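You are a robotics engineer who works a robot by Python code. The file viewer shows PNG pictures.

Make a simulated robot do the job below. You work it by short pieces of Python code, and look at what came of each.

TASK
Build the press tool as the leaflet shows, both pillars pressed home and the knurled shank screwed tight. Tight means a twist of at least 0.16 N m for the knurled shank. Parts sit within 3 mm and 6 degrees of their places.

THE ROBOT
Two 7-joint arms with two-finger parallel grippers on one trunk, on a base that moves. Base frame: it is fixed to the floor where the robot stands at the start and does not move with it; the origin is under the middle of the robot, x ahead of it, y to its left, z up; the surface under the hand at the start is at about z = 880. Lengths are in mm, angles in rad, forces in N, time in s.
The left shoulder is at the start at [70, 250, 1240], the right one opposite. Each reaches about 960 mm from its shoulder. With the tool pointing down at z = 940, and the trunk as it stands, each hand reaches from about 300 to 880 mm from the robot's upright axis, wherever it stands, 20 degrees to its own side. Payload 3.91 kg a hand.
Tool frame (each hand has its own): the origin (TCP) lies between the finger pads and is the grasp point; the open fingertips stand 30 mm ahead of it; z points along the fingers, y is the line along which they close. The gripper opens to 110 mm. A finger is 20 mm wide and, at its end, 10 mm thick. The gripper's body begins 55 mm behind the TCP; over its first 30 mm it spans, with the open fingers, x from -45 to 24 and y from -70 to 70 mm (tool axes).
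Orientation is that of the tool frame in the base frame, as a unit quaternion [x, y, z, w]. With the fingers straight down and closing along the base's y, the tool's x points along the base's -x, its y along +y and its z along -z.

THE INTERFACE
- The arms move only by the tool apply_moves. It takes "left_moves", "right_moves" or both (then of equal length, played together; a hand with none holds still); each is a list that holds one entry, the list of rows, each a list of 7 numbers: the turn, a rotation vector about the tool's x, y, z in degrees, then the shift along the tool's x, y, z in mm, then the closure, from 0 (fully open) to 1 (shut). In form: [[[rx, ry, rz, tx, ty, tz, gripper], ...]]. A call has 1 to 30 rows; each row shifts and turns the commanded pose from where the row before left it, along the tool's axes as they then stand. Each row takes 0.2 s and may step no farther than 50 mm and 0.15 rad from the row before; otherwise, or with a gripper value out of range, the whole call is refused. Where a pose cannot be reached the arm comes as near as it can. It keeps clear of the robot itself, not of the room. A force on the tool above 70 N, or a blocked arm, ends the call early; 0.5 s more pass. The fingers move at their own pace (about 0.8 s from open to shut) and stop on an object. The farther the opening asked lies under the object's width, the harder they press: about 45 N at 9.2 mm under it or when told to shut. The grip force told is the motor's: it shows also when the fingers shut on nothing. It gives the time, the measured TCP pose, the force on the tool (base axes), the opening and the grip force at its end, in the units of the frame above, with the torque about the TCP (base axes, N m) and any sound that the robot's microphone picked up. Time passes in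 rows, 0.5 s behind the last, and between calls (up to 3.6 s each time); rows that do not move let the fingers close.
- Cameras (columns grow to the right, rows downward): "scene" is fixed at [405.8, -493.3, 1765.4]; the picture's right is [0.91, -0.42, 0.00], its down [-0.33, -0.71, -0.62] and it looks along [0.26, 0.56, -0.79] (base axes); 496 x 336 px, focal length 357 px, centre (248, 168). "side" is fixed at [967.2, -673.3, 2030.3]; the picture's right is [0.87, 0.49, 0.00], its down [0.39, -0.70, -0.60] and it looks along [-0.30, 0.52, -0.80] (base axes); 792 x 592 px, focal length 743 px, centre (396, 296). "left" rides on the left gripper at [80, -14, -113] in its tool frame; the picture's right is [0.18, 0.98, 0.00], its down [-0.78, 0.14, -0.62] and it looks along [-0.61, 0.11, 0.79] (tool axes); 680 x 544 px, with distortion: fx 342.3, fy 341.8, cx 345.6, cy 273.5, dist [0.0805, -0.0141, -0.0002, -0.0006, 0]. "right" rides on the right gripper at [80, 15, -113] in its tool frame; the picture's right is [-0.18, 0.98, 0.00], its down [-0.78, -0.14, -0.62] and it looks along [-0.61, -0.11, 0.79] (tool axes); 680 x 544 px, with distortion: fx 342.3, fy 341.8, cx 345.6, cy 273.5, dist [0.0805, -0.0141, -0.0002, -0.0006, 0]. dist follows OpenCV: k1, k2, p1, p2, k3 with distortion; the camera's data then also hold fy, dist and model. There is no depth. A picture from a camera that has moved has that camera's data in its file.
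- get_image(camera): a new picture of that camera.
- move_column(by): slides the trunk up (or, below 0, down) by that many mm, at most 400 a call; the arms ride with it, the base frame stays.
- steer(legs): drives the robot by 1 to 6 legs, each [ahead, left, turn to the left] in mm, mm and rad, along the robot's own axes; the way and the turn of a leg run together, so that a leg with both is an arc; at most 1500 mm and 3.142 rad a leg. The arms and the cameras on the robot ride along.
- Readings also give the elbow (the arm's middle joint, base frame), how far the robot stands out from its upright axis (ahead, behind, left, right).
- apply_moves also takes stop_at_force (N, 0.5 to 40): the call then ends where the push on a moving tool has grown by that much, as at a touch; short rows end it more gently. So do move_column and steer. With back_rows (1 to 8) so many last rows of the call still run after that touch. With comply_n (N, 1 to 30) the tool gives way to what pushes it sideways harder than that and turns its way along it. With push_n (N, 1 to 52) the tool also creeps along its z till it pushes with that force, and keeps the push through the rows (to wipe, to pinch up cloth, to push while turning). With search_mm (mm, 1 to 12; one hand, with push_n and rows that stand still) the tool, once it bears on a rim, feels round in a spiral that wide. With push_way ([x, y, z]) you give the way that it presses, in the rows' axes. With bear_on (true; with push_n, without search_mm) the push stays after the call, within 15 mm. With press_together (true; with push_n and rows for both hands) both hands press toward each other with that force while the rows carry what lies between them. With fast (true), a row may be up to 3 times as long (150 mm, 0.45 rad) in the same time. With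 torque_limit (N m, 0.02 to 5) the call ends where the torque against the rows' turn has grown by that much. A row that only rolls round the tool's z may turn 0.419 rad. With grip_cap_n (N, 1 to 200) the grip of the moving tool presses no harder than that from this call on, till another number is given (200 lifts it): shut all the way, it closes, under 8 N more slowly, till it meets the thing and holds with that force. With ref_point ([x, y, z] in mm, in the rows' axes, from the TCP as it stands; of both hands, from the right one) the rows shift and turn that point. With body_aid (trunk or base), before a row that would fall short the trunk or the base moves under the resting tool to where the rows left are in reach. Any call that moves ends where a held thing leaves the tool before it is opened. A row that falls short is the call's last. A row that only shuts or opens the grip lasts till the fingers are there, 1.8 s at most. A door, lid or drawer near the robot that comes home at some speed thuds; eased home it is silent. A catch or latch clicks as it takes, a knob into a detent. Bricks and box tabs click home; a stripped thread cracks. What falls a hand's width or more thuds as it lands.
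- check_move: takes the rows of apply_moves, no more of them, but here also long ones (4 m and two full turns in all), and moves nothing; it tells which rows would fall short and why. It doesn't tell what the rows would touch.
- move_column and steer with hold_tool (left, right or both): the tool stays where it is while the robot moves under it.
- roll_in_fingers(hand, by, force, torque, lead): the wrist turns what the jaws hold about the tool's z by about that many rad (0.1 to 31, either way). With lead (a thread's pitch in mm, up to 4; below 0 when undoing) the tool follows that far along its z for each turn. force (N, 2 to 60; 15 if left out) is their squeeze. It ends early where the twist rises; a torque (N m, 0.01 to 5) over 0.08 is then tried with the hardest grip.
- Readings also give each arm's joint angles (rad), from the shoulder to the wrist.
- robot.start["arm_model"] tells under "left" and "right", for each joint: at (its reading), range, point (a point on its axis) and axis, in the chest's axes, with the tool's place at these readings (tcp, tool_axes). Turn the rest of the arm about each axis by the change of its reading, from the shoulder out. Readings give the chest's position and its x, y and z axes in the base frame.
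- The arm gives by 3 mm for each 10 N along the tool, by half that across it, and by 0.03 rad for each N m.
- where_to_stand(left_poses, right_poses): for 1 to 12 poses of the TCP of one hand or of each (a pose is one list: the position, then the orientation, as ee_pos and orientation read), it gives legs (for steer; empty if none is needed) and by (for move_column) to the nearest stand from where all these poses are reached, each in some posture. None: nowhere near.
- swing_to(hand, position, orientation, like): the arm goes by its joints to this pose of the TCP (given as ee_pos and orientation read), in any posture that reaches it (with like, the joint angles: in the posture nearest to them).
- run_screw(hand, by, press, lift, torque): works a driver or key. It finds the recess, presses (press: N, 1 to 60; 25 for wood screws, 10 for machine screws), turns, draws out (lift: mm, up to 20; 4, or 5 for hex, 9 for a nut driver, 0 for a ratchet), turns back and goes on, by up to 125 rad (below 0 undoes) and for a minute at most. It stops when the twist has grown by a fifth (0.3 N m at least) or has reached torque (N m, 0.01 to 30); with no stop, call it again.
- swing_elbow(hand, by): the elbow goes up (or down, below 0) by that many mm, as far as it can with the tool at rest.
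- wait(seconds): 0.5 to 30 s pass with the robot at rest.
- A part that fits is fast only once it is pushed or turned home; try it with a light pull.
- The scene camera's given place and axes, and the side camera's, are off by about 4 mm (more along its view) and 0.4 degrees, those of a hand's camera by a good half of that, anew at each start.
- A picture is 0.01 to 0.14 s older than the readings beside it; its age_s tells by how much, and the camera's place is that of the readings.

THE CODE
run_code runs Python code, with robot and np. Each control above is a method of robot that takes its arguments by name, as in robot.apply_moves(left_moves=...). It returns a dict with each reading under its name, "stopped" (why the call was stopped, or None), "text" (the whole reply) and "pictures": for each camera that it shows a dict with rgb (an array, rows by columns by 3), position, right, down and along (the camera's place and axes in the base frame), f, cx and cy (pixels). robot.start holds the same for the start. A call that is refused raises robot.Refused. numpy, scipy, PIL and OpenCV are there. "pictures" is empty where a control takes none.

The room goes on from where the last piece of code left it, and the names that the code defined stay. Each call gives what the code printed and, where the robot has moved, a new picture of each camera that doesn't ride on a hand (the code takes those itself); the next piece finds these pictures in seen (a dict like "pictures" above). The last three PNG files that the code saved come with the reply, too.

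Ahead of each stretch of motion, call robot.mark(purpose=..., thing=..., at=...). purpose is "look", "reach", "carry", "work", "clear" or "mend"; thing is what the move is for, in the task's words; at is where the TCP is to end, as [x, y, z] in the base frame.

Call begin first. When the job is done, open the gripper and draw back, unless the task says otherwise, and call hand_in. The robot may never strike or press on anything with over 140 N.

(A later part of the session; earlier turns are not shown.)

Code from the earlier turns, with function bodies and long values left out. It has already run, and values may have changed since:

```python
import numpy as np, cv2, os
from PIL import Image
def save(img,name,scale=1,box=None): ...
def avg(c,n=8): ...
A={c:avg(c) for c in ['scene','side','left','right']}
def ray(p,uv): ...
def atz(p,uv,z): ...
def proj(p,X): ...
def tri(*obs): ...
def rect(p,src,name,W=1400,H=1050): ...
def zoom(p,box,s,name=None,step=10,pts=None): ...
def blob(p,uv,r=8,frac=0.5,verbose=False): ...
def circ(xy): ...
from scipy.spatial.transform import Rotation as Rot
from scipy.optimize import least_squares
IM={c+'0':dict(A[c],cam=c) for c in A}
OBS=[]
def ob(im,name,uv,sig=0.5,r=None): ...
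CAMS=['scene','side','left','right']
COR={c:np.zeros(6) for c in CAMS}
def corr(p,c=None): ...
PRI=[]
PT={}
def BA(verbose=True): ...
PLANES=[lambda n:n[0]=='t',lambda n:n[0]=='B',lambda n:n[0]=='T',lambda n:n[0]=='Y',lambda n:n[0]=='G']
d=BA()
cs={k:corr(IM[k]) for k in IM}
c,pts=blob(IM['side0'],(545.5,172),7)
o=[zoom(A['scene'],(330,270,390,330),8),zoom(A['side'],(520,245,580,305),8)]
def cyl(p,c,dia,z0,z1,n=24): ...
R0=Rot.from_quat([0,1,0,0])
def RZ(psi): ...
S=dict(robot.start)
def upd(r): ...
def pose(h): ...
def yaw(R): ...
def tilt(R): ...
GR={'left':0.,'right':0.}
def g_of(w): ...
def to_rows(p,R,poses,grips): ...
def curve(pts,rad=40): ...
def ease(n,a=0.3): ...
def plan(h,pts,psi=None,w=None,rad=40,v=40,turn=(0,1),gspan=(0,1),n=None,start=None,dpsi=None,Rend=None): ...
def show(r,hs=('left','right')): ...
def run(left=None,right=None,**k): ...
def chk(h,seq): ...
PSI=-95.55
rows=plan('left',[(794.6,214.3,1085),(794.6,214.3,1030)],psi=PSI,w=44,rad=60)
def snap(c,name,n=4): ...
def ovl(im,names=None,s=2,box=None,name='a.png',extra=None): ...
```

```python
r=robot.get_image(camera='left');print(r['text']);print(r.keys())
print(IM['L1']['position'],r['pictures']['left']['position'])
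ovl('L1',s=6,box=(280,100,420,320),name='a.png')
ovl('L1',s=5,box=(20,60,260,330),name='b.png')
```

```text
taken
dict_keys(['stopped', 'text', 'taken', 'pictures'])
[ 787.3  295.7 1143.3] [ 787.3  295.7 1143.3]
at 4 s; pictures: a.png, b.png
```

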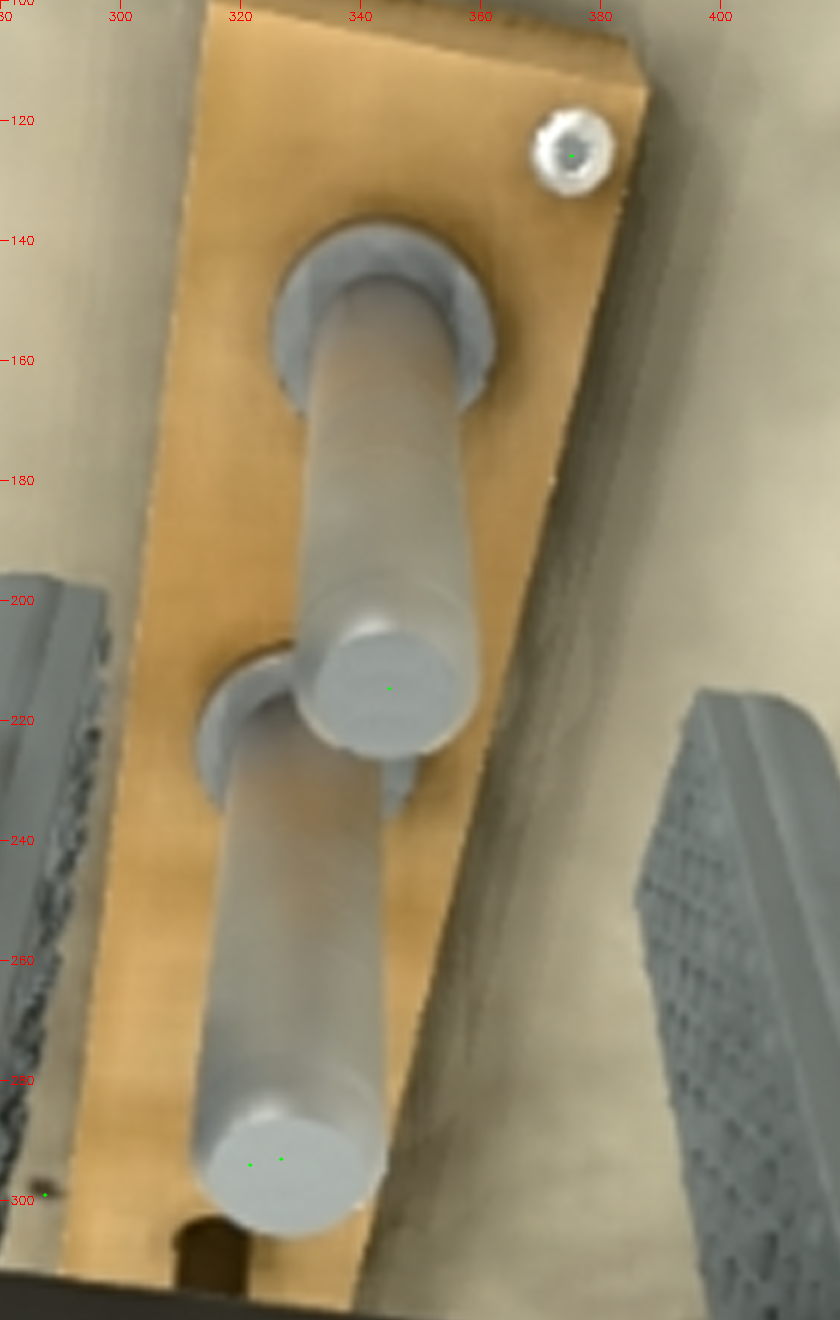

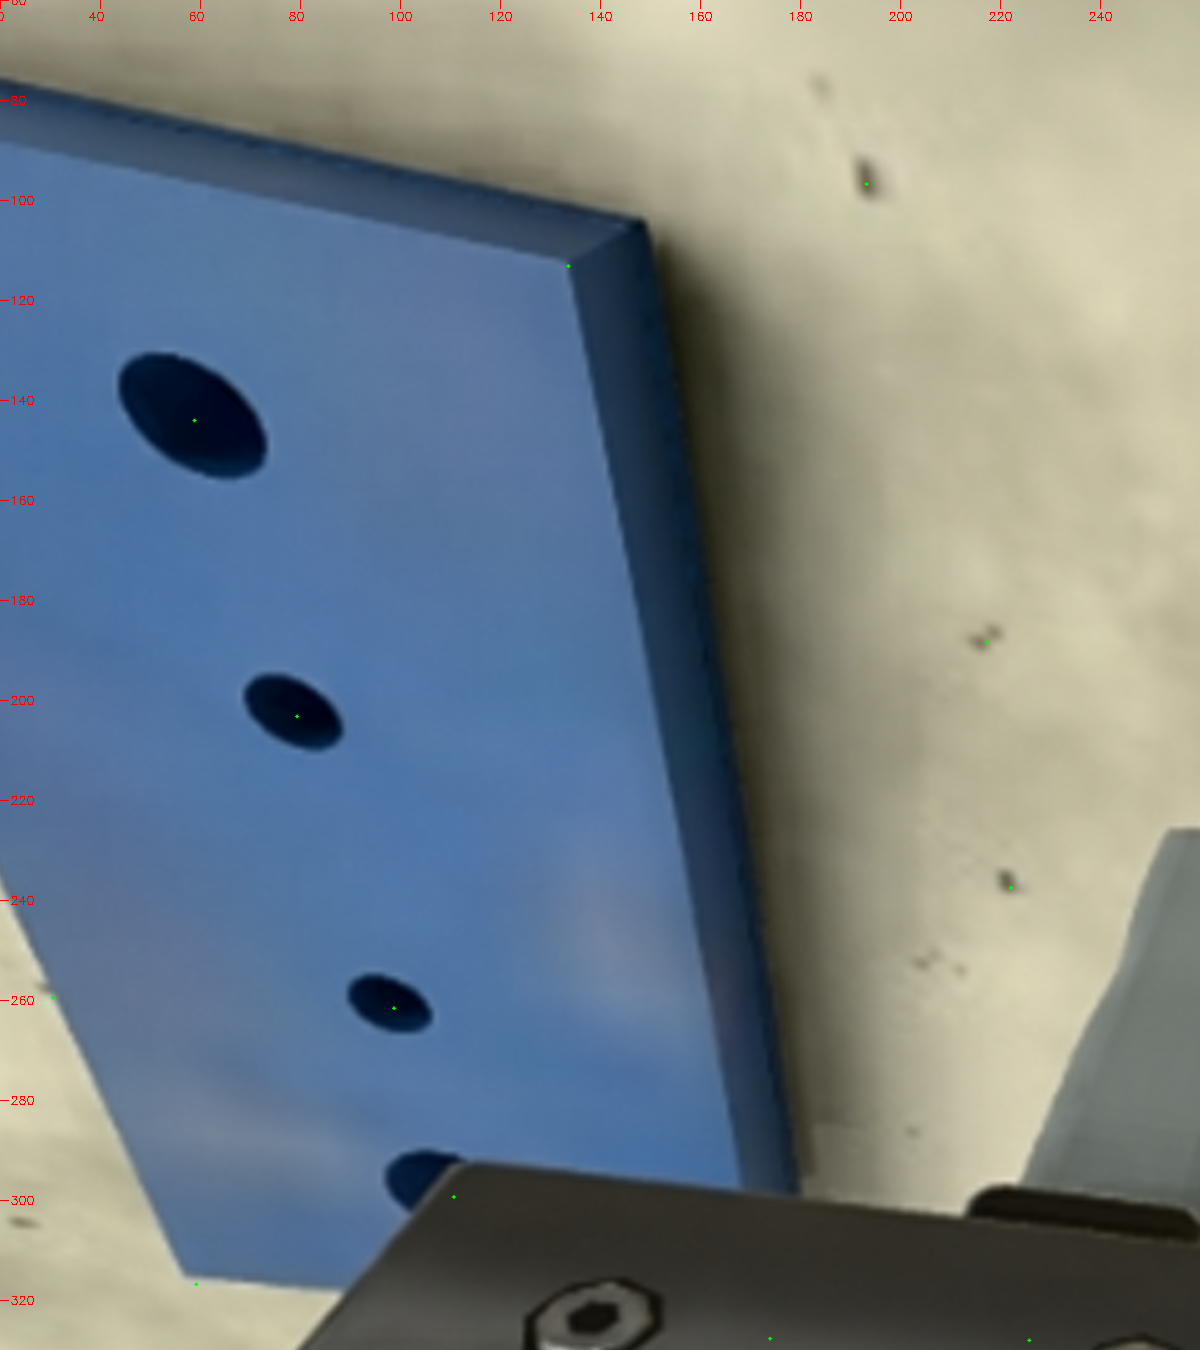

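```python
r=upd(robot.wait(seconds=0.5));show(r)
p=robot.get_image(camera='left')['pictures']['left']
P_,R_=pose('left');print(p['position'],R_.inv().apply(p['position']-P_),R_.inv().apply([p['right'],p['down'],p['along']]))
p=robot.get_image(camera='right')['pictures']['right']
P_,R_=pose('right');print(p['position'],R_.inv().apply(p['position']-P_),R_.inv().apply([p['right'],p['down'],p['along']]))
print(r['text'])
for n,uv,rr in [('B4',(58.5,143),18),('B3',(78.7,202.3),13),('B2',(97.9,260.6),12)]: ob('L1',n,uv,r=rr)
for n,uv in [('P2',(344.5,214.7)),('P1',(327.4,295.5)),('sc2',(375.3,125.3)),('Bc2',(133.6,112.2)),('Bc4',(57,315)),('t2',(193.3,95.5)),('t10',(216.8,187.3)),('t1',(221.4,236.2)),('t3',(287,298.2))]: ob('L1',n,uv)
d=BA()
for n in ['B1','B2','B3','B4','P1','P2','D1','D2','shank','t1']: print(n,d[n])
```

```text
left [ 792.9  214.1 1031.9] yaw -95.43 tilt [ 0.16 -0.01] F [0.5, -0.8, 0.0] T [-0.02, 0.04, -0.02] open 44.3 0.1 q [1.492, 0.356, -1.41, 0.853, 1.424, -1.614, -1.178]
right [ 390.3 -167.7 1167.3] yaw -0.00 tilt [-0.11  0.  ] F [0.2, 0.2, 0.3] T [0.02, -0.02, 0.01] open 110.0 0.1 q [1.424, 0.726, -0.993, 2.314, -1.318, 1.997, -1.531]
t 5.0 stopped None ['left_mean force: [0.32, -0.26, 0.36]', 'right_mean force: [0.2, -0.28, 0.21]']
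[ 787.4  295.7 1143.3] [  80.73  -12.88 -111.43] [[ 0.18  0.98 -0.  ]
 [-0.78  0.14 -0.62]
 [-0.61  0.11  0.79]]
[ 309.2 -152.7 1281.5] [  81.33   15.   -114.04] [[-0.18  0.98  0.  ]
 [-0.78 -0.14 -0.62]
 [-0.61 -0.11  0.79]]
t: 5.0
left_ee_pos: [792.9, 214.1, 1031.9]
left_orientation: [0.74, 0.673, 0.001, 0.001]
left_ft_force: [0.5, -0.8, 0.0]
left_mean force: [0.32, -0.26, 0.36]
left_torque: [-0.02, 0.04, -0.02]
left_opening: 44.3
left_finger_force: 0.1
left_joint angles: [1.492, 0.356, -1.41, 0.853, 1.424, -1.614, -1.178]
left_elbow: [450.9, 371.6, 1209.1]
right_ee_pos: [390.3, -167.7, 1167.3]
right_orientation: [0.0, 1.0, 0.0, -0.001]
right_ft_force: [0.2, 0.2, 0.3]
right_mean force: [0.2, -0.28, 0.21]
right_torque: [0.02, -0.02, 0.01]
right_opening: 110.0
right_finger_force: 0.1
right_joint angles: [1.424, 0.726, -0.993, 2.314, -1.318, 1.997, -1.531]
right_elbow: [376.8, -502.8, 1202.8]
trunk travel left (down, up): [-675.0, 265.0]
robot x, y, heading: [-1.0, 2.5, 0.004]
stands out: [851.0, 290.0, 447.0, 586.0]
chest position: [5.5, -0.0, 1236.5]
chest axes: [[1.0, 0.0, -0.0045], [0.0, 1.0, 0.0003], [0.0045, -0.0003, 1.0]]
cost 17.541921096563556 big []
scene [-0.3  0.8  2.4] [-0.16  0.15 -0.02]
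side [ 0.4  1.8 -2.8] [-0.25  0.06 -0.07]
left [-0.3 -0.3 -1.6] [ 0.02  0.19 -0.  ]
right [ 0.9 -0.1 -1. ] [ 0.   -0.03  0.04]
B1 [593.54  62.68 903.  ]
B2 [597.75 105.84 903.06]
B3 [603.03 159.66 903.08]
B4 [607.15 202.46 902.95]
P1 [788.77 159.94 990.81]
P2 [794.6  214.45 990.47]
D1 [779.91  64.92 931.93]
D2 [784.64 109.53 932.48]
shank [774.41  15.01 935.15]
t1 [692.5  123.63 879.35]
at 5 s; pictures: scene, side
```

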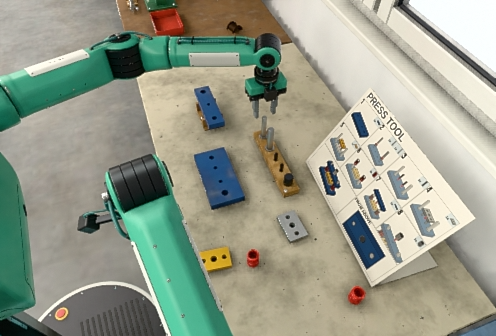

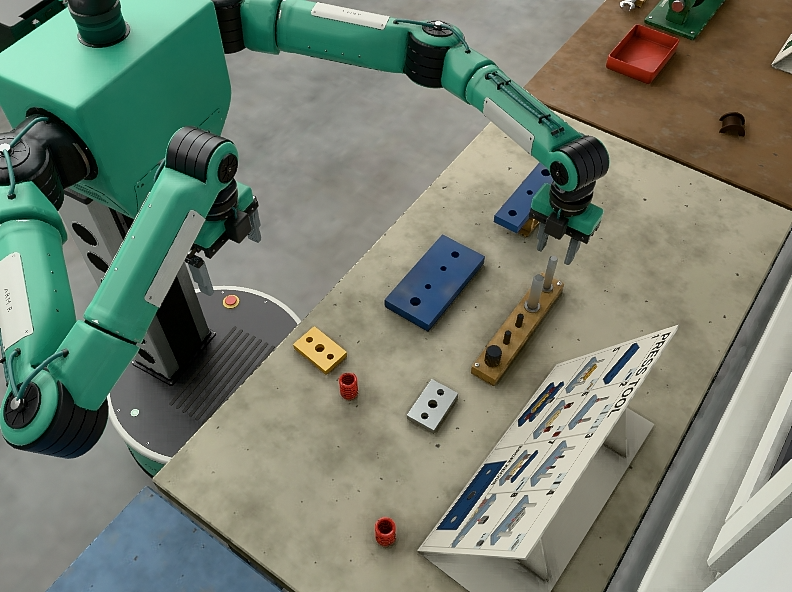

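```python
snap('right','R1')
for n,uv,rr in [('B2',(588,237.7),9),('B3',(636,234),9),('Y1',(411.6,162.7),9),('Yc',(407.8,185.5),11),('Y2',(404.4,206),8)]:
    a=blob(IM['right0'],uv,rr)[0];b=blob(IM['R1'],uv,rr)[0]
    print(n,b-a,'predicted',proj(corr(IM['R1']),PT[n])-proj(corr(IM['right0']),PT[n]))
for k in ['right0','R1']: print([np.array2string(IM[k][q],precision=4) for q in('position','right','down','along')])
print(robot.start['pictures'].keys())
```

```text
B2 [0.61 0.08] predicted [0.46 0.48]
B3 [0.7  0.08] predicted [0.34 0.52]
Y1 [0.63 0.12] predicted [1.06 0.76]
Yc [0.71 0.03] predicted [1.04 0.64]
Y2 [0.69 0.03] predicted [1.02 0.53]
['[ 310.3 -151.8 1280. ]', '[ 0.1778  0.9841 -0.0001]', '[ 0.7758 -0.1401  0.6154]', '[ 0.6055 -0.1094 -0.7883]']
['[ 309.2 -152.7 1281.5]', '[ 0.178   0.984  -0.0012]', '[ 0.7765 -0.1397  0.6144]', '[ 0.6045 -0.1103 -0.789 ]']
dict_keys(['scene', 'right', 'left', 'side'])
at 5 s; pictures: none, as the robot has not moved
```

```python
def camR(p):
    U,_,Vt=np.linalg.svd(np.c_[p['right'],p['down'],p['along']]);return Rot.from_matrix(U@Vt)
MP={'left':np.array([80,-14,-113.]),'right':np.array([80,15,-113.])}
MR={'left':Rot.concatenate([pose('left')[1].inv()*camR(IM['L1']),Rot.from_quat(robot.start['left_orientation']).inv()*camR(IM['left0'])]).mean(),
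    'right':Rot.concatenate([pose('right')[1].inv()*camR(IM['R1']),Rot.from_quat(robot.start['right_orientation']).inv()*camR(IM['right0'])]).mean()}
for h in MR: print(np.array2string(MR[h].as_matrix().T,precision=4))
def tcp_of(p,E=np.zeros(6)):
    q=corr(p,E);R=camR(q)*MR[p['cam']].inv();return q['position']-R.apply(MP[p['cam']]),R
def toolcam(h):
    p=dict(IM[h+'0']);p['position']=MP[h];p['right'],p['down'],p['along']=MR[h].as_matrix().T;return corr(p)
import inspect
ESIG=np.array([.7,.7,.7,.0012,.0012,.0012])
EE={}
def BA(verbose=True):
    names=sorted({o[1] for o in OBS if sum(k[1]==o[1] for k in OBS)>=2})
    X0=[PT[n] if n in PT else tri(*[(corr(IM[o[0]]),o[2]) for o in OBS if o[1]==n])[0] for n in names]
    ims=sorted({o[0] for o in OBS});hims=[i for i in ims if IM[i]['cam'] in('left','right')]
    idx={n:i for i,n in enumerate(names)}
    G={i:[o for o in OBS if o[0]==i and o[1] in idx] for i in ims}
    G={i:(g,[idx[o[1]] for o in g],np.array([o[2] for o in g]),np.array([o[3] for o in g])[:,None]) for i,g in G.items() if g}
    PL=[[idx[n] for n in names if grp(n)] for grp in PLANES]
    def f(x,det=False):
        C={c:x[6*i:6*i+6] for i,c in enumerate(CAMS)};E=x[24:24+6*len(hims)].reshape(-1,6);X=x[24+6*len(hims):].reshape(-1,3);r=[];D=[]
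        for i,(g,ii,uv,sg) in G.items():
            c=C[IM[i]['cam']]
            if i in hims: c=c+E[hims.index(i)]
            e=proj(corr(IM[i],c),X[ii]).reshape(-1,2)-uv
            r.append((e/sg).ravel())
            if det: D+=[(i,o[1],np.round(k,1)) for o,k in zip(g,e) if np.abs(k).max()>1]
        for c in CAMS:
            s=1 if c in('scene','side') else 0.55
            r.append(C[c]/(s*np.array([3,3,5,.005,.005,.005])))
        r.append((E/ESIG).ravel())
        d={n:X[idx[n]] for n in names}
        for ii in PL:
            if len(ii)>1: z=X[ii,2];r.append((z-z.mean())/0.15)
        for fn in PRI: r.append(np.atleast_1d(fn(d,C)))
        if det: return D,d,C,E
        return np.concatenate(r)
    x0=np.r_[np.concatenate([COR[c] for c in CAMS]),np.concatenate([EE.get(i,np.zeros(6)) for i in hims]),np.ravel(X0)]
    s=least_squares(f,x0,loss='soft_l1',x_scale='jac',max_nfev=30)
    D,d,C,E=f(s.x,True);COR.update(C);PT.update(d);EE.update(zip(hims,E))
    if verbose:
        print('cost',s.cost,'big',D)
        for c in CAMS: print(c,np.round(C[c][:3],1),np.round(np.degrees(C[c][3:]),2))
    return d
def C_(im): 
    p=IM[im];return corr(p,COR[p['cam']]+EE.get(im,0))
d=BA()
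for n in ['B1','B2','B3','B4','P1','P2','D1','D2','shank','t1']: print(n,d[n])
print('tcp',tcp_of(IM['L1'],EE['L1'])[0],EE)
tc=toolcam('left')
print(atz(tc,[(297.5,198.3),(396.5,215),(386,249),(222,185.5),(224,221),(464.5,225.6),(449,257.5)],30))
tc=toolcam('right')
print(atz(tc,[(461.3,184.7),(460,223)],30))
o=[zoom(IM['L1'],(260,180,420,270),8),zoom(IM['right0'],(180,205,340,295),8)]
Image.fromarray(np.vstack(o)).save('a.png')
```

```text
[[ 0.1789  0.9839 -0.0004]
 [-0.775   0.1407 -0.6161]
 [-0.6061  0.1106  0.7876]]
[[-0.1779  0.9841  0.0003]
 [-0.7749 -0.1399 -0.6164]
 [-0.6066 -0.1099  0.7874]]
cost 17.204432782338348 big []
scene [-0.3  0.9  2.6] [-0.16  0.15 -0.01]
side [ 0.3  1.9 -2.5] [-0.25  0.06 -0.07]
left [-0.4 -0.3 -1.5] [ 0.02  0.18 -0.01]
right [ 0.8 -0.  -0.9] [-0.   -0.04  0.04]
B1 [593.51  62.58 903.14]
B2 [597.74 105.7  903.18]
B3 [603.01 159.49 903.2 ]
B4 [607.14 202.3  903.12]
P1 [788.72 159.82 990.83]
P2 [794.52 214.33 990.48]
D1 [779.8   64.77 932.03]
D2 [784.56 109.38 932.59]
shank [774.29  14.88 935.25]
t1 [692.45 123.48 879.47]
tcp [ 794.13  214.78 1030.37] {'L1': array([ 0.01,  0.  , -0.06, -0.  ,  0.  , -0.  ]), 'left0': array([-0.09, -0.05, -0.02,  0.  , -0.  ,  0.  ]), 'right0': array([ 0.13, -0.01, -0.06, -0.  , -0.  ,  0.  ])}
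[[  9.09 -23.15  30.  ]
 [  8.99  23.35  30.  ]
 [-10.51  23.39  30.  ]
 [  8.92 -56.06  30.  ]
 [ -8.95 -55.93  30.  ]
 [  9.1   56.76  30.  ]
 [ -9.92  56.41  30.  ]]
[[ 9.4  54.45 30.  ]
 [-9.97 54.47 30.  ]]
at 5 s; pictures: a.png
```

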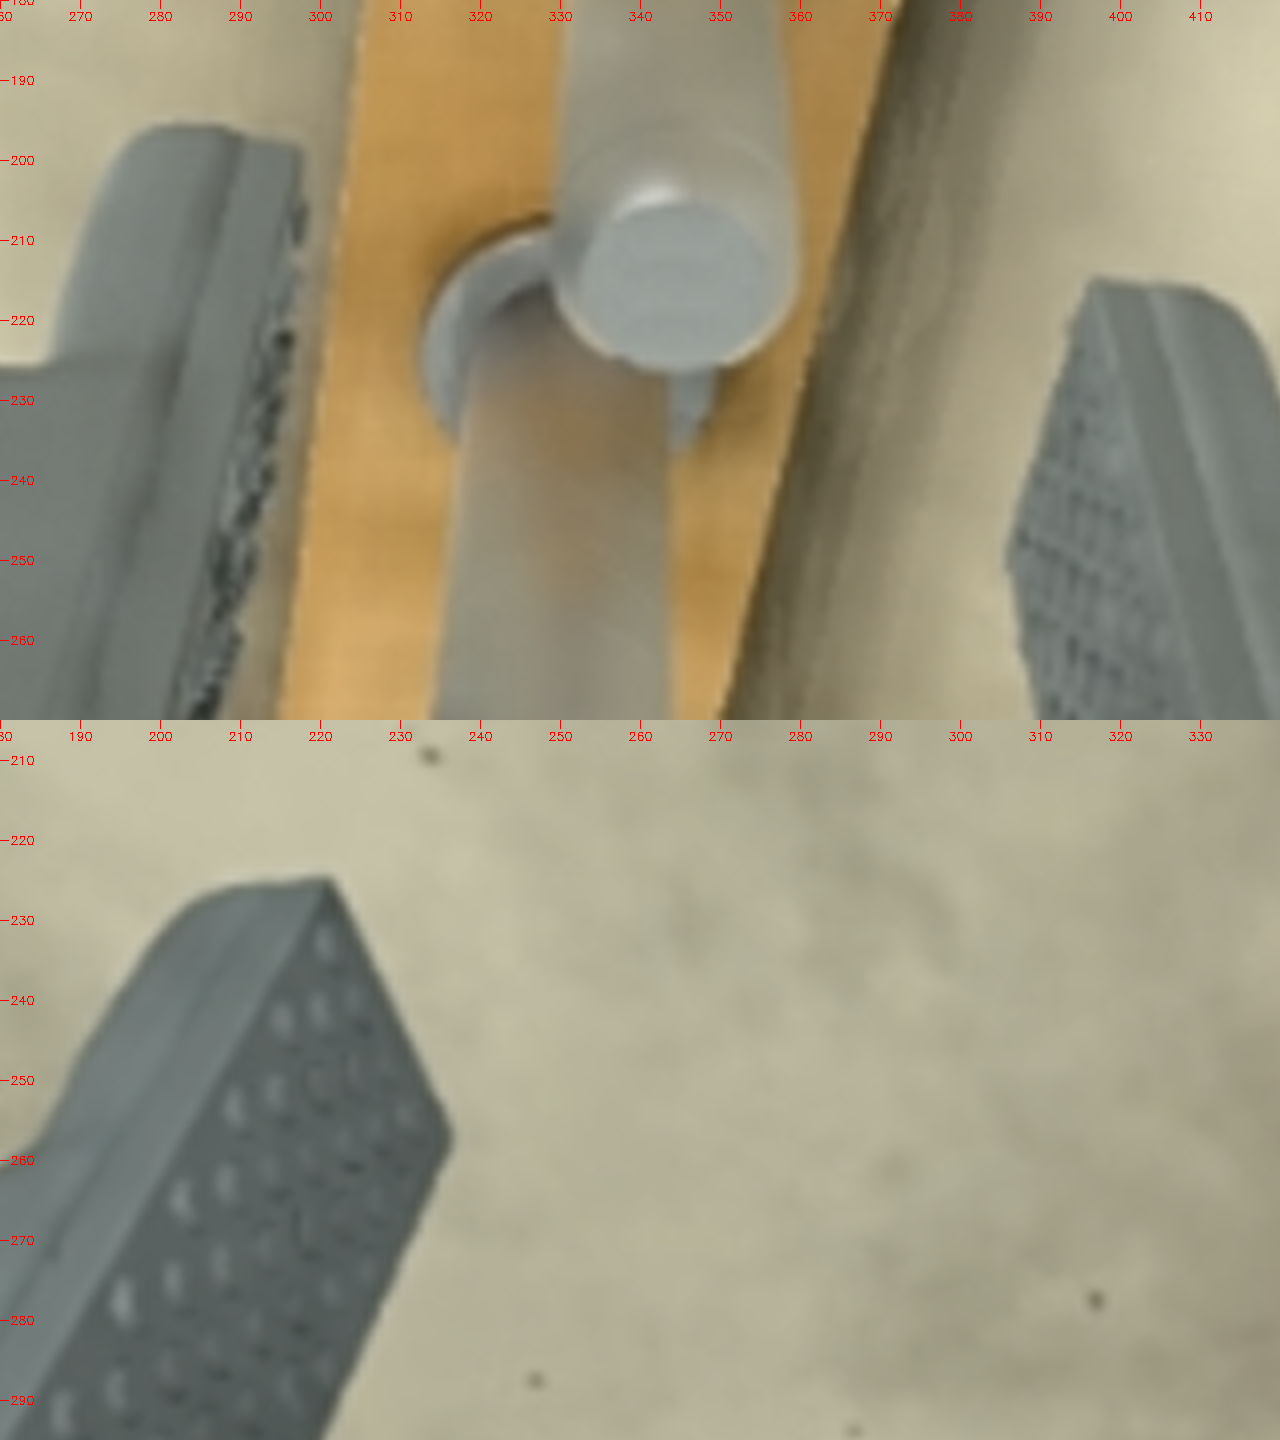

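```python
print(atz(toolcam('right'),[(221.3,224.7),(236.5,257.3)],30))
EST={'left':tcp_of(IM['L1'],EE['L1']),'right':tcp_of(IM['R1'])}
def end_of(st,rows):
    p,R=st
    for r in rows: p=p+R.apply(r[3:6]);R=R*Rot.from_rotvec(np.radians(r[:3]))
    return p,R
def hold(g,n=1): return [[0,0,0,0,0,0,float(g)] for i in range(n)]
def fuse(h,pred=None):
    p=robot.get_image(camera=h)['pictures'][h];p['cam']=h
    c=tcp_of(p);m=pose(h);L=[c,m]
    if pred is not None and np.linalg.norm(pred[0]-(c[0]+m[0])/2)<2.5: L.append(pred)
    EST[h]=(np.mean([l[0] for l in L],0),Rot.concatenate([l[1] for l in L]).mean())
    print(' est',h,EST[h][0],'yaw %.2f'%yaw(EST[h][1]),'tilt',tilt(EST[h][1]),'| cam',c[0],'pred',None if pred is None else pred[0])
def go(left=None,right=None,**k):
    pr={h:end_of(EST[h],x) for h,x in(('left',left),('right',right)) if x is not None}
    r=run(left,right,**k)
    for h in pr: fuse(h,pr[h] if not r['stopped'] and not any(q in k for q in('push_n','comply_n')) else None)
    return r
def pl(h,pts,**k):
    k.setdefault('start',EST[h]);return plan(h,pts,**k)
rows=pl('left',[(794.52,214.33,968)],psi=PSI,w=26,v=22)+hold(1)
r=go(left=rows)
snap('left','L2');ovl('L2')
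```

```text
[[  9.26 -57.03  30.  ]
 [ -9.96 -57.14  30.  ]]
left [793.9 214.2 970.2] yaw -95.51 tilt [-0.08  0.08] F [-0.1, 0.0, -0.2] T [0.02, 0.01, -0.02] open 15.4 45.1 q [1.408, 0.337, -1.41, 0.813, 1.386, -1.539, -1.197]
t 6.7 stopped None ["left joints allow a turn about the tool's z of: [1.745, -4.189]"]
 est left [793.81 214.35 968.86] yaw -95.54 tilt [-0.07  0.08] | cam [793.   214.51 968.38] pred [794.52 214.33 968.  ]
at 7 s; pictures: scene, side, a.png
```

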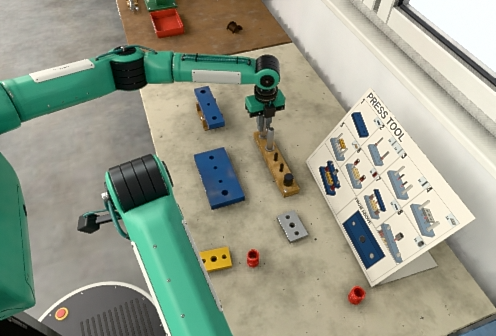

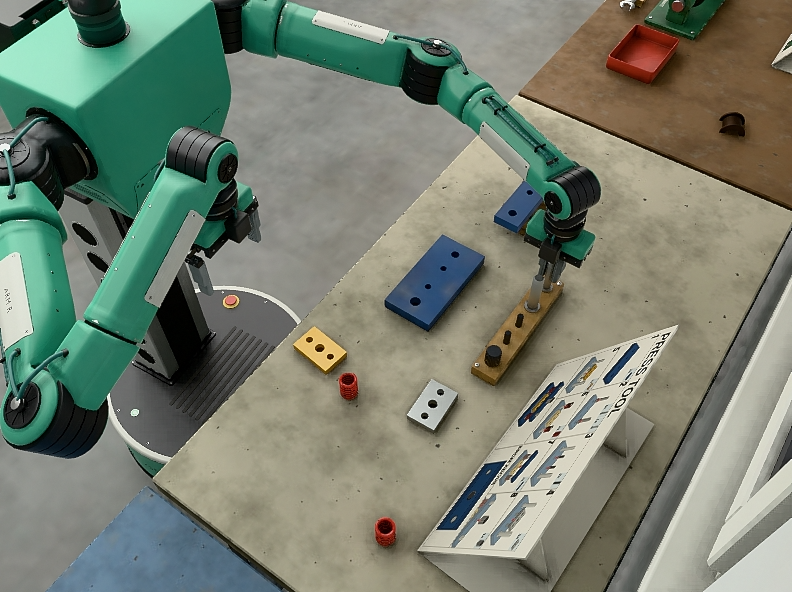

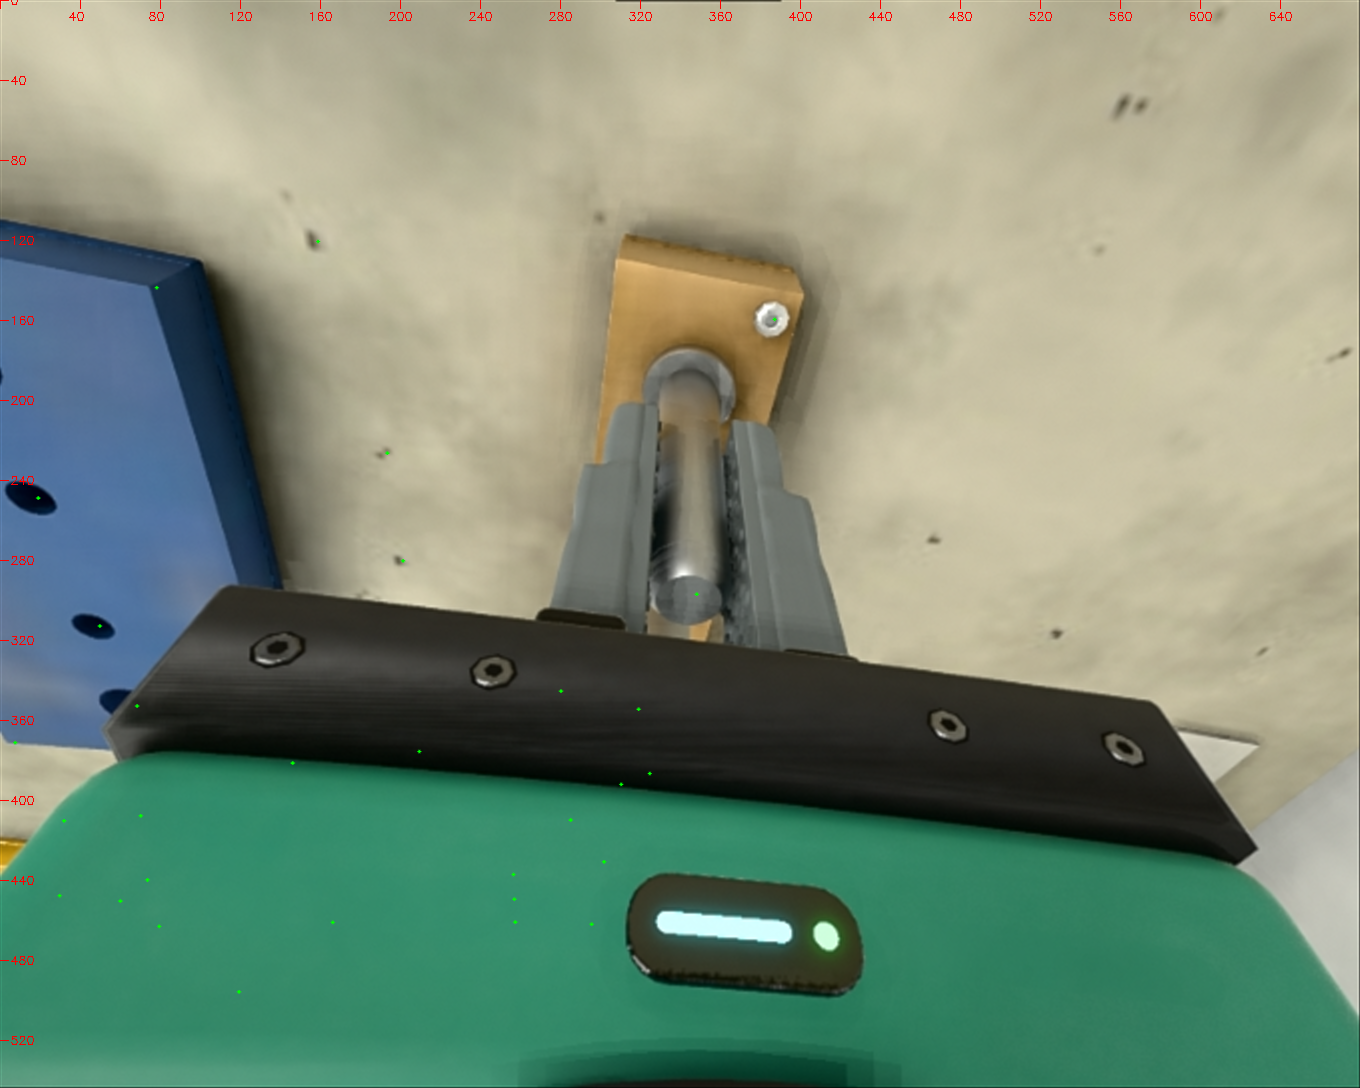

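```python
from scipy import ndimage as ndi
ZT=879.6
def specks(p,thr=22):
    im=p['rgb'].astype(np.float32);g=im.mean(2)
    bgc=cv2.medianBlur(im.astype(np.uint8),21).astype(np.float32);bg=bgc.mean(2)
    tab=(bgc[...,0]>110)&(bgc[...,0]-bgc[...,2]>12)&(bgc[...,0]-bgc[...,2]<60)&(np.abs(bgc[...,0]-bgc[...,1])<16)
    df=bg-cv2.GaussianBlur(g,(0,0),0.7)
    lab,n=ndi.label(df>thr*0.55);out=[]
    for i,sl in enumerate(ndi.find_objects(lab)):
        m=lab[sl]==i+1
        if m.sum()<3 or m.sum()>150 or max(m.shape)>18 or df[sl][m].max()<thr: continue
        y0,y1,x0,x1=sl[0].start-4,sl[0].stop+4,sl[1].start-4,sl[1].stop+4
        if y0<0 or x0<0 or y1>g.shape[0] or x1>g.shape[1] or not tab[y0:y1,x0:x1].all(): continue
        ring=np.r_[df[y0,x0:x1],df[y1-1,x0:x1],df[y0:y1,x0],df[y0:y1,x1-1]]
        if np.abs(ring).max()>22: continue
        w=np.maximum(df[sl]-0.35*df[sl][m].max(),0)*m;yy,xx=np.mgrid[sl]
        out.append(((w*xx).sum()/w.sum(),(w*yy).sum()/w.sum()))
    return np.array(out).reshape(-1,2)
NS=[100]
def add_specks(im,new=True,tol=2.5):
    p=C_(im);uv=specks(IM[im])
    if not len(uv): return 0
    X=atz(p,uv,ZT).reshape(-1,3);k=0
    for u,x in zip(uv,X):
        if not(440<x[0]<1000 and -450<x[1]<620): continue
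        T=[n for n in PT if n[0]=='t'];dd=[np.linalg.norm(PT[n][:2]-x[:2]) for n in T];j=int(np.argmin(dd))
        if dd[j]<tol: ob(im,T[j],u,0.4);k+=1
        elif new and dd[j]>7: NS[0]+=1;n='t%d'%NS[0];PT[n]=x;ob(im,n,u,0.4)
    return k
HOLES={'B1':19.8,'B2':11.8,'B3':11.8,'B4':15.5}
def add_holes(im,H=None):
    p=C_(im)
    for n,dia in (H or HOLES).items():
        rim=cyl(p,PT[n],dia,PT[n][2],PT[n][2],16);c=proj(p,PT[n]);rr=int(np.abs(rim-c).max()*1.25+3)
        if c[0]-rr<0 or c[1]-rr<0 or c[0]+rr>p['rgb'].shape[1] or c[1]+rr>p['rgb'].shape[0]: continue
        try: _,pts=blob(IM[im],c,rr)
        except Exception as e: continue
        xy=atz(p,pts,PT[n][2]);cc,dd=circ(xy);e=np.std(np.linalg.norm(xy[:,:2]-cc,axis=1))
        if abs(dd-dia)<1 and e<0.25 and np.linalg.norm(cc-PT[n][:2])<3: ob(im,n,proj(p,np.r_[cc,PT[n][2]]),0.25)
def pnp(im):
    g=[o for o in OBS if o[0]==im and o[1] in PT and sum(k[1]==o[1] for k in OBS)>=2]
    X=np.array([PT[o[1]] for o in g]);uv=np.array([o[2] for o in g]);sg=np.array([o[3] for o in g])[:,None];c0=COR[IM[im]['cam']]
    f=lambda e:np.r_[((proj(corr(IM[im],c0+e),X)-uv)/sg).ravel(),e/ESIG]
    s=least_squares(f,np.zeros(6),loss='soft_l1',x_scale=ESIG);EE[im]=s.x
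    return [o[1] for o in g],np.sqrt(np.mean((proj(C_(im),X)-uv)**2))
def reg(im,H=None,set_est=True):
    add_specks(im,False,3);add_holes(im,H);pnp(im);add_specks(im,True,1.8);n,e=pnp(im);t=tcp_of(IM[im],EE[im])
    if set_est: EST[IM[im]['cam']]=t
    print(im,len(n),[k for k in n if k[0]!='t'],'rms %.2f'%e,'tcp',t[0],'yaw %.2f'%yaw(t[1]),'tilt',tilt(t[1]))
for im in ['left0','L1','right0','side0']: print(im,add_specks(im))
reg('L2');reg('R1')
FING={'left':[((297.5,198.3),(396.5,215)),((222,185.5),(464.5,225.6)),((224,221),(449,257.5))],'right':[((221.3,224.7),(461.3,184.7)),((236.5,257.3),(460,223))]}
def fing(d,C):
    r=[]
    for h in FING:
        p=dict(IM[h+'0']);p['position']=MP[h];p['right'],p['down'],p['along']=MR[h].as_matrix().T;p=corr(p,C[h])
        X=np.array([atz(p,f,30) for f in FING[h]])
        r+=[X[:,:,1].mean()/0.25,X[-2:,:,0].mean()/0.6]
    return np.array(r)
PRI[:]=[fing]
import time;t0=time.time();d=BA();print(time.time()-t0,len(d))
for n in ['B1','B2','B3','B4','P1','P2','D1','D2','shank','t1']: print(n,d[n])
print(tcp_of(IM['L2'],EE['L2'])[0])
p=C_('L2')
zoom(IM['L2'],(290,160,410,330),7,'a.png',pts=np.vstack([cyl(p,PT['P2'],11,PT['P2'][2],PT['P2'][2]),cyl(p,PT['P2'],24,907,907)]))
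p=C_('L1')
zoom(IM['L1'],(290,120,410,320),6,'b.png',pts=np.vstack([cyl(p,PT['P2'],11,PT['P2'][2],PT['P2'][2]),cyl(p,PT['P2'],24,907,907),cyl(p,PT['P1'],15,PT['P1'][2],PT['P1'][2]),cyl(p,PT['P1'],28,907,907)]))
```

```text
left0 4
L1 3
right0 6
side0 19
L2 10 ['B2', 'B3'] rms 0.14 tcp [793.92 214.31 967.53] yaw -95.48 tilt [-0.11  0.14]
R1 15 ['B2', 'B3'] rms 0.16 tcp [ 390.12 -167.1  1167.3 ] yaw -0.02 tilt [-0.15 -0.02]
cost 23.15642835085105 big [('right0', 'P1', array([-0.3,  1.2]))]
scene [-0.6  0.7  3.5] [-0.17  0.12  0.01]
side [ 0.8  2.  -0.4] [-0.22  0.03 -0.05]
left [-0.9 -0.4 -2. ] [0.03 0.28 0.01]
right [ 2.3 -0.4 -0.9] [ 0.01 -0.11  0.04]
4.678047180175781 62
B1 [592.88  62.92 903.28]
B2 [597.09 105.99 903.32]
B3 [602.36 159.74 903.34]
B4 [606.44 202.58 903.25]
P1 [788.11 159.86 991.04]
P2 [793.94 214.43 990.53]
D1 [779.06  65.17 932.03]
D2 [783.77 109.63 932.66]
shank [773.56  15.33 935.22]
t1 [691.79 123.79 879.5 ]
[793.65 214.34 967.84]
at 7 s; pictures: a.png, b.png
```

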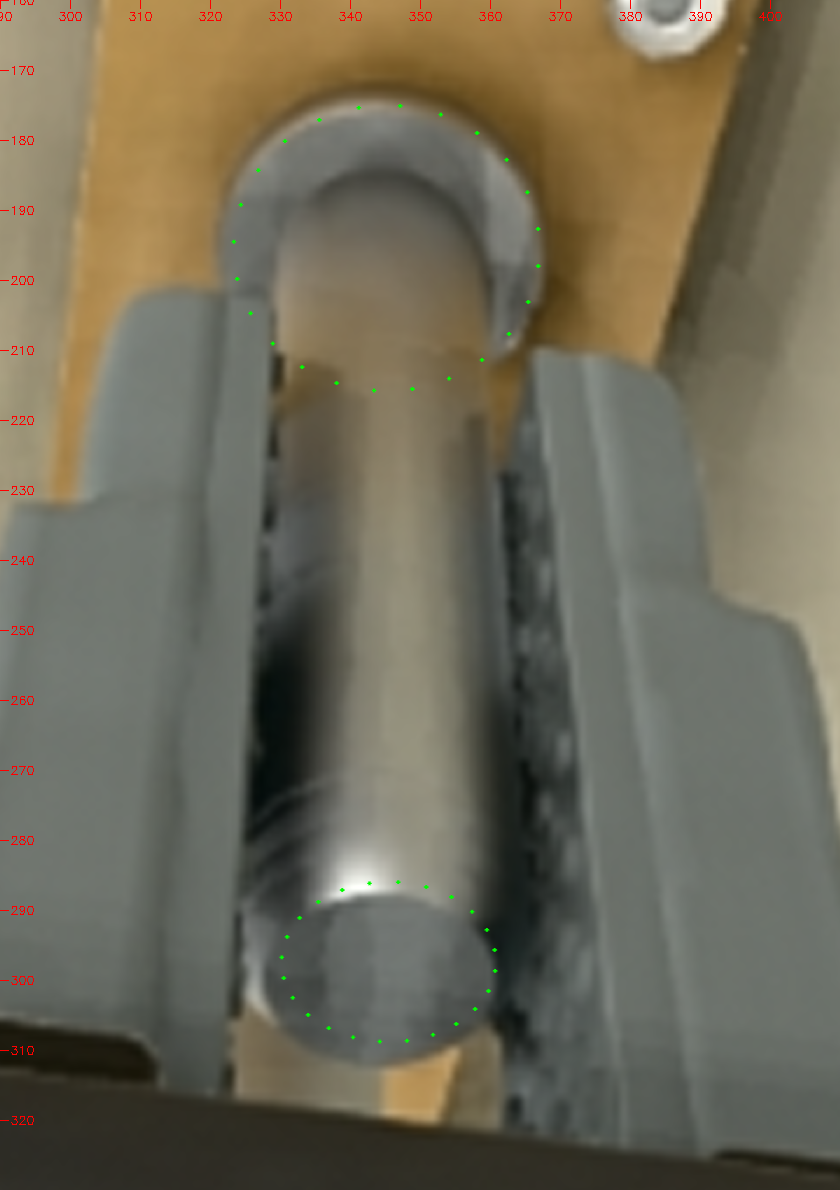

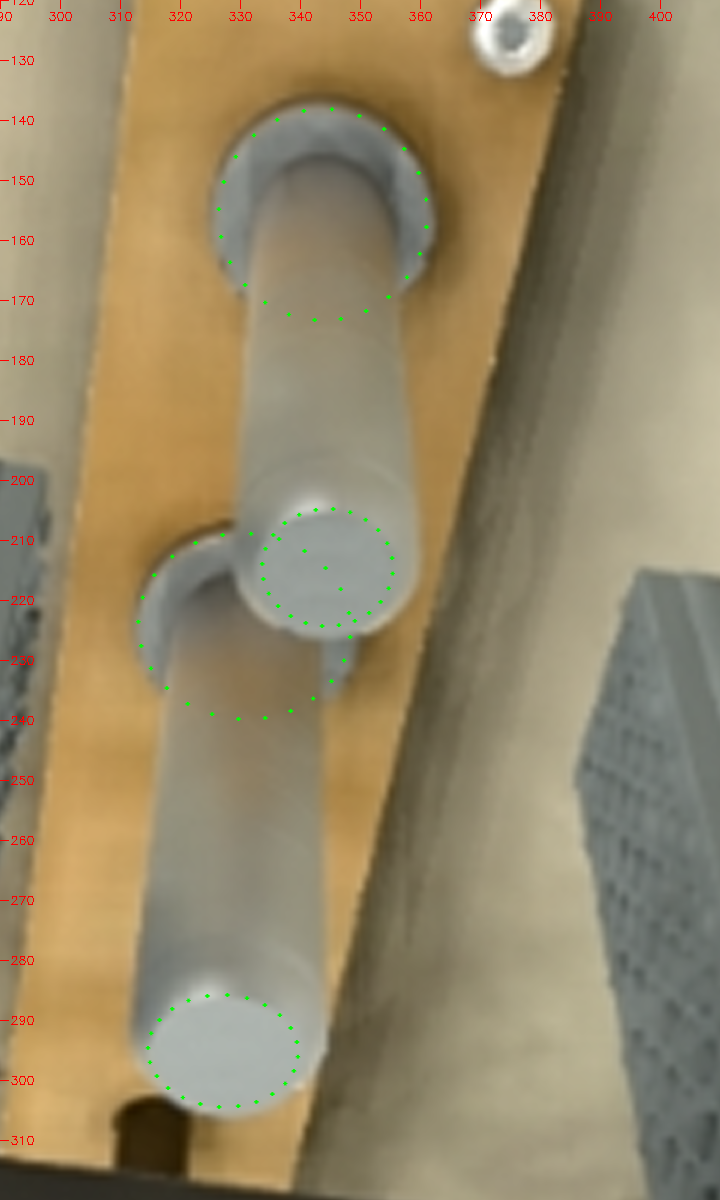

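```python
EST['left']=tcp_of(IM['L2'],EE['L2'])
p,R=EST['left'];B4=PT['B4']
robot.mark(purpose='carry',thing='thin pillar',at=[B4[0],B4[1],968])
rows=pl('left',[(p[0],p[1],1025),(B4[0],B4[1],1025),(B4[0],B4[1],998)],psi=PSI,rad=[25,25],v=32)
r=go(left=rows)
snap('left','L3');reg('L3')
p=C_('L3');t,R=EST['left']
def axis_pts(h,dz,dia,off=(0,0),n=24):
    t,R=EST[h];a=np.linspace(0,2*np.pi,n,endpoint=False)
    return t+R.apply(np.c_[off[0]+dia/2*np.cos(a),off[1]+dia/2*np.sin(a),np.full(n,dz)])
zoom(IM['L3'],(290,130,410,330),6,'a.png',pts=np.vstack([cyl(p,B4,15.5,B4[2],B4[2]),proj(p,axis_pts('left',61,24.5)),proj(p,axis_pts('left',-24,11.5))]))
save(seen['side'] if False else robot.get_image(camera='side')['pictures']['side'],'b.png',6,(400,170,520,290))
```

```text
left [604.5 202.1 999.2] yaw -95.43 tilt [-0.16  0.01] F [-0.2, -0.2, -1.5] T [0.01, 0.02, 0.01] open 15.4 44.8 q [1.34, 0.717, -1.388, 1.714, 1.403, -1.625, -0.689]
t 9.3 stopped None ["left joints allow a turn about the tool's z of: [2.269, -3.665]"]
 est left [605.79 202.99 998.65] yaw -95.48 tilt [-0.1   0.01] | cam [606.44 204.29 998.74] pred [606.44 202.58 998.  ]
L3 6 [] rms 0.09 tcp [605.46 203.37 997.86] yaw -95.45 tilt [-0.19  0.01]
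at 9 s; pictures: scene, side, a.png, b.png
```

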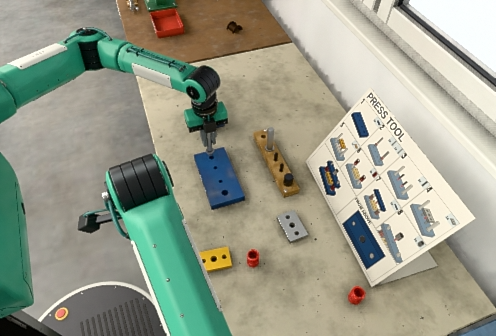

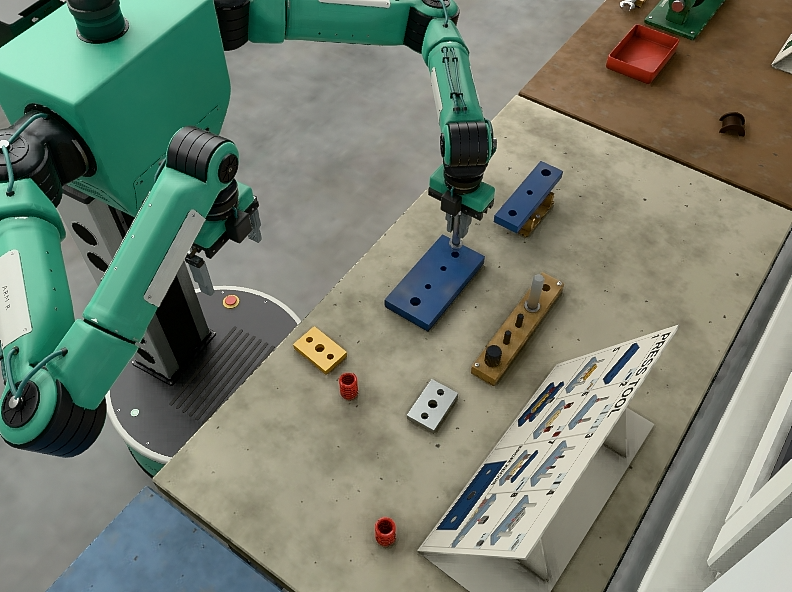

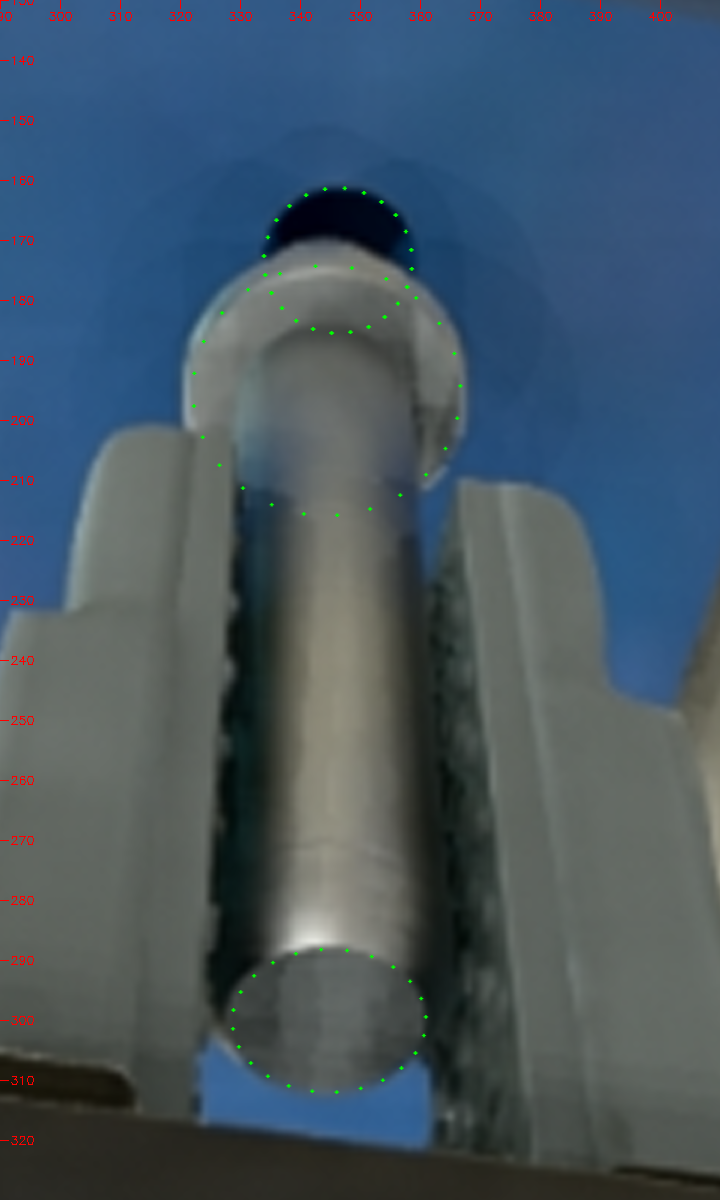

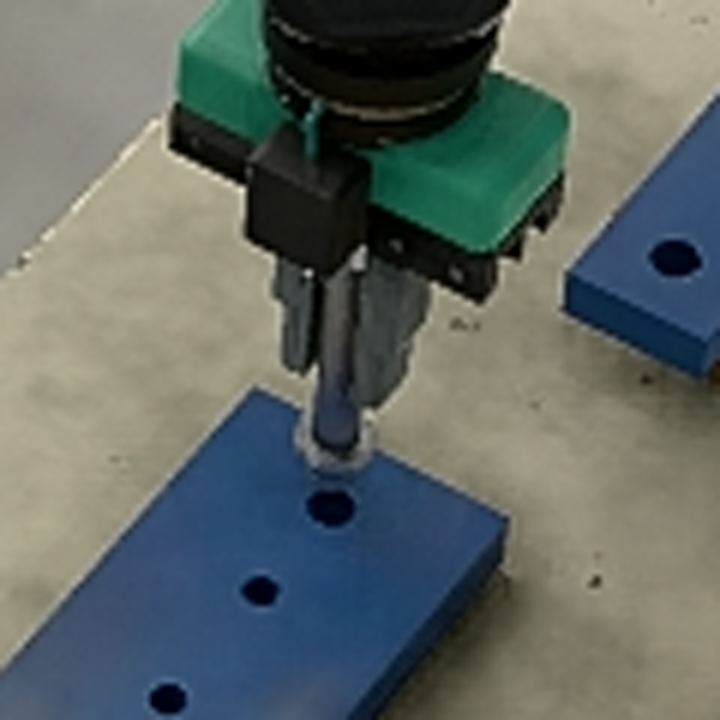

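```python
def line_rows(h,targets,psi=None,g=None,Rend=None):
    p,R=EST[h];Re=Rend if Rend is not None else (R if psi is None else RZ(psi))
    return to_rows(p,R,[(np.array(t,float),Re) for t in targets],[GR[h] if g is None else g]*len(targets))
def down_to(h,xy,z0,z1,step=5,**k):
    zs=np.linspace(z0,z1,int(np.ceil(abs(z0-z1)/step))+1)
    return line_rows(h,[(xy[0],xy[1],z) for z in zs],**k)
rows=down_to('left',B4,995,967,psi=PSI)
r=go(left=rows,stop_at_force=12)
snap('left','L4');reg('L4');ovl('L4',s=4,box=(220,100,480,340))
```

```text
left [606.8 203.4 968.8] yaw -95.84 tilt [ 0.16 -0.01] F [0.2, 1.2, 0.8] T [0.18, 0.08, 0.02] open 15.4 44.9 q [1.299, 0.71, -1.403, 1.696, 1.361, -1.58, -0.707]
t 11.1 stopped None ["left joints allow a turn about the tool's z of: [2.269, -3.84]", 'heard: snap']
 est left [606.66 203.14 968.4 ] yaw -95.79 tilt [ 0.06 -0.03] | cam [606.74 203.44 969.4 ] pred [606.44 202.58 967.  ]
L4 6 [] rms 0.39 tcp [607.07 202.79 967.88] yaw -95.99 tilt [ 0.03 -0.05]
at 11 s; pictures: scene, side, a.png
```

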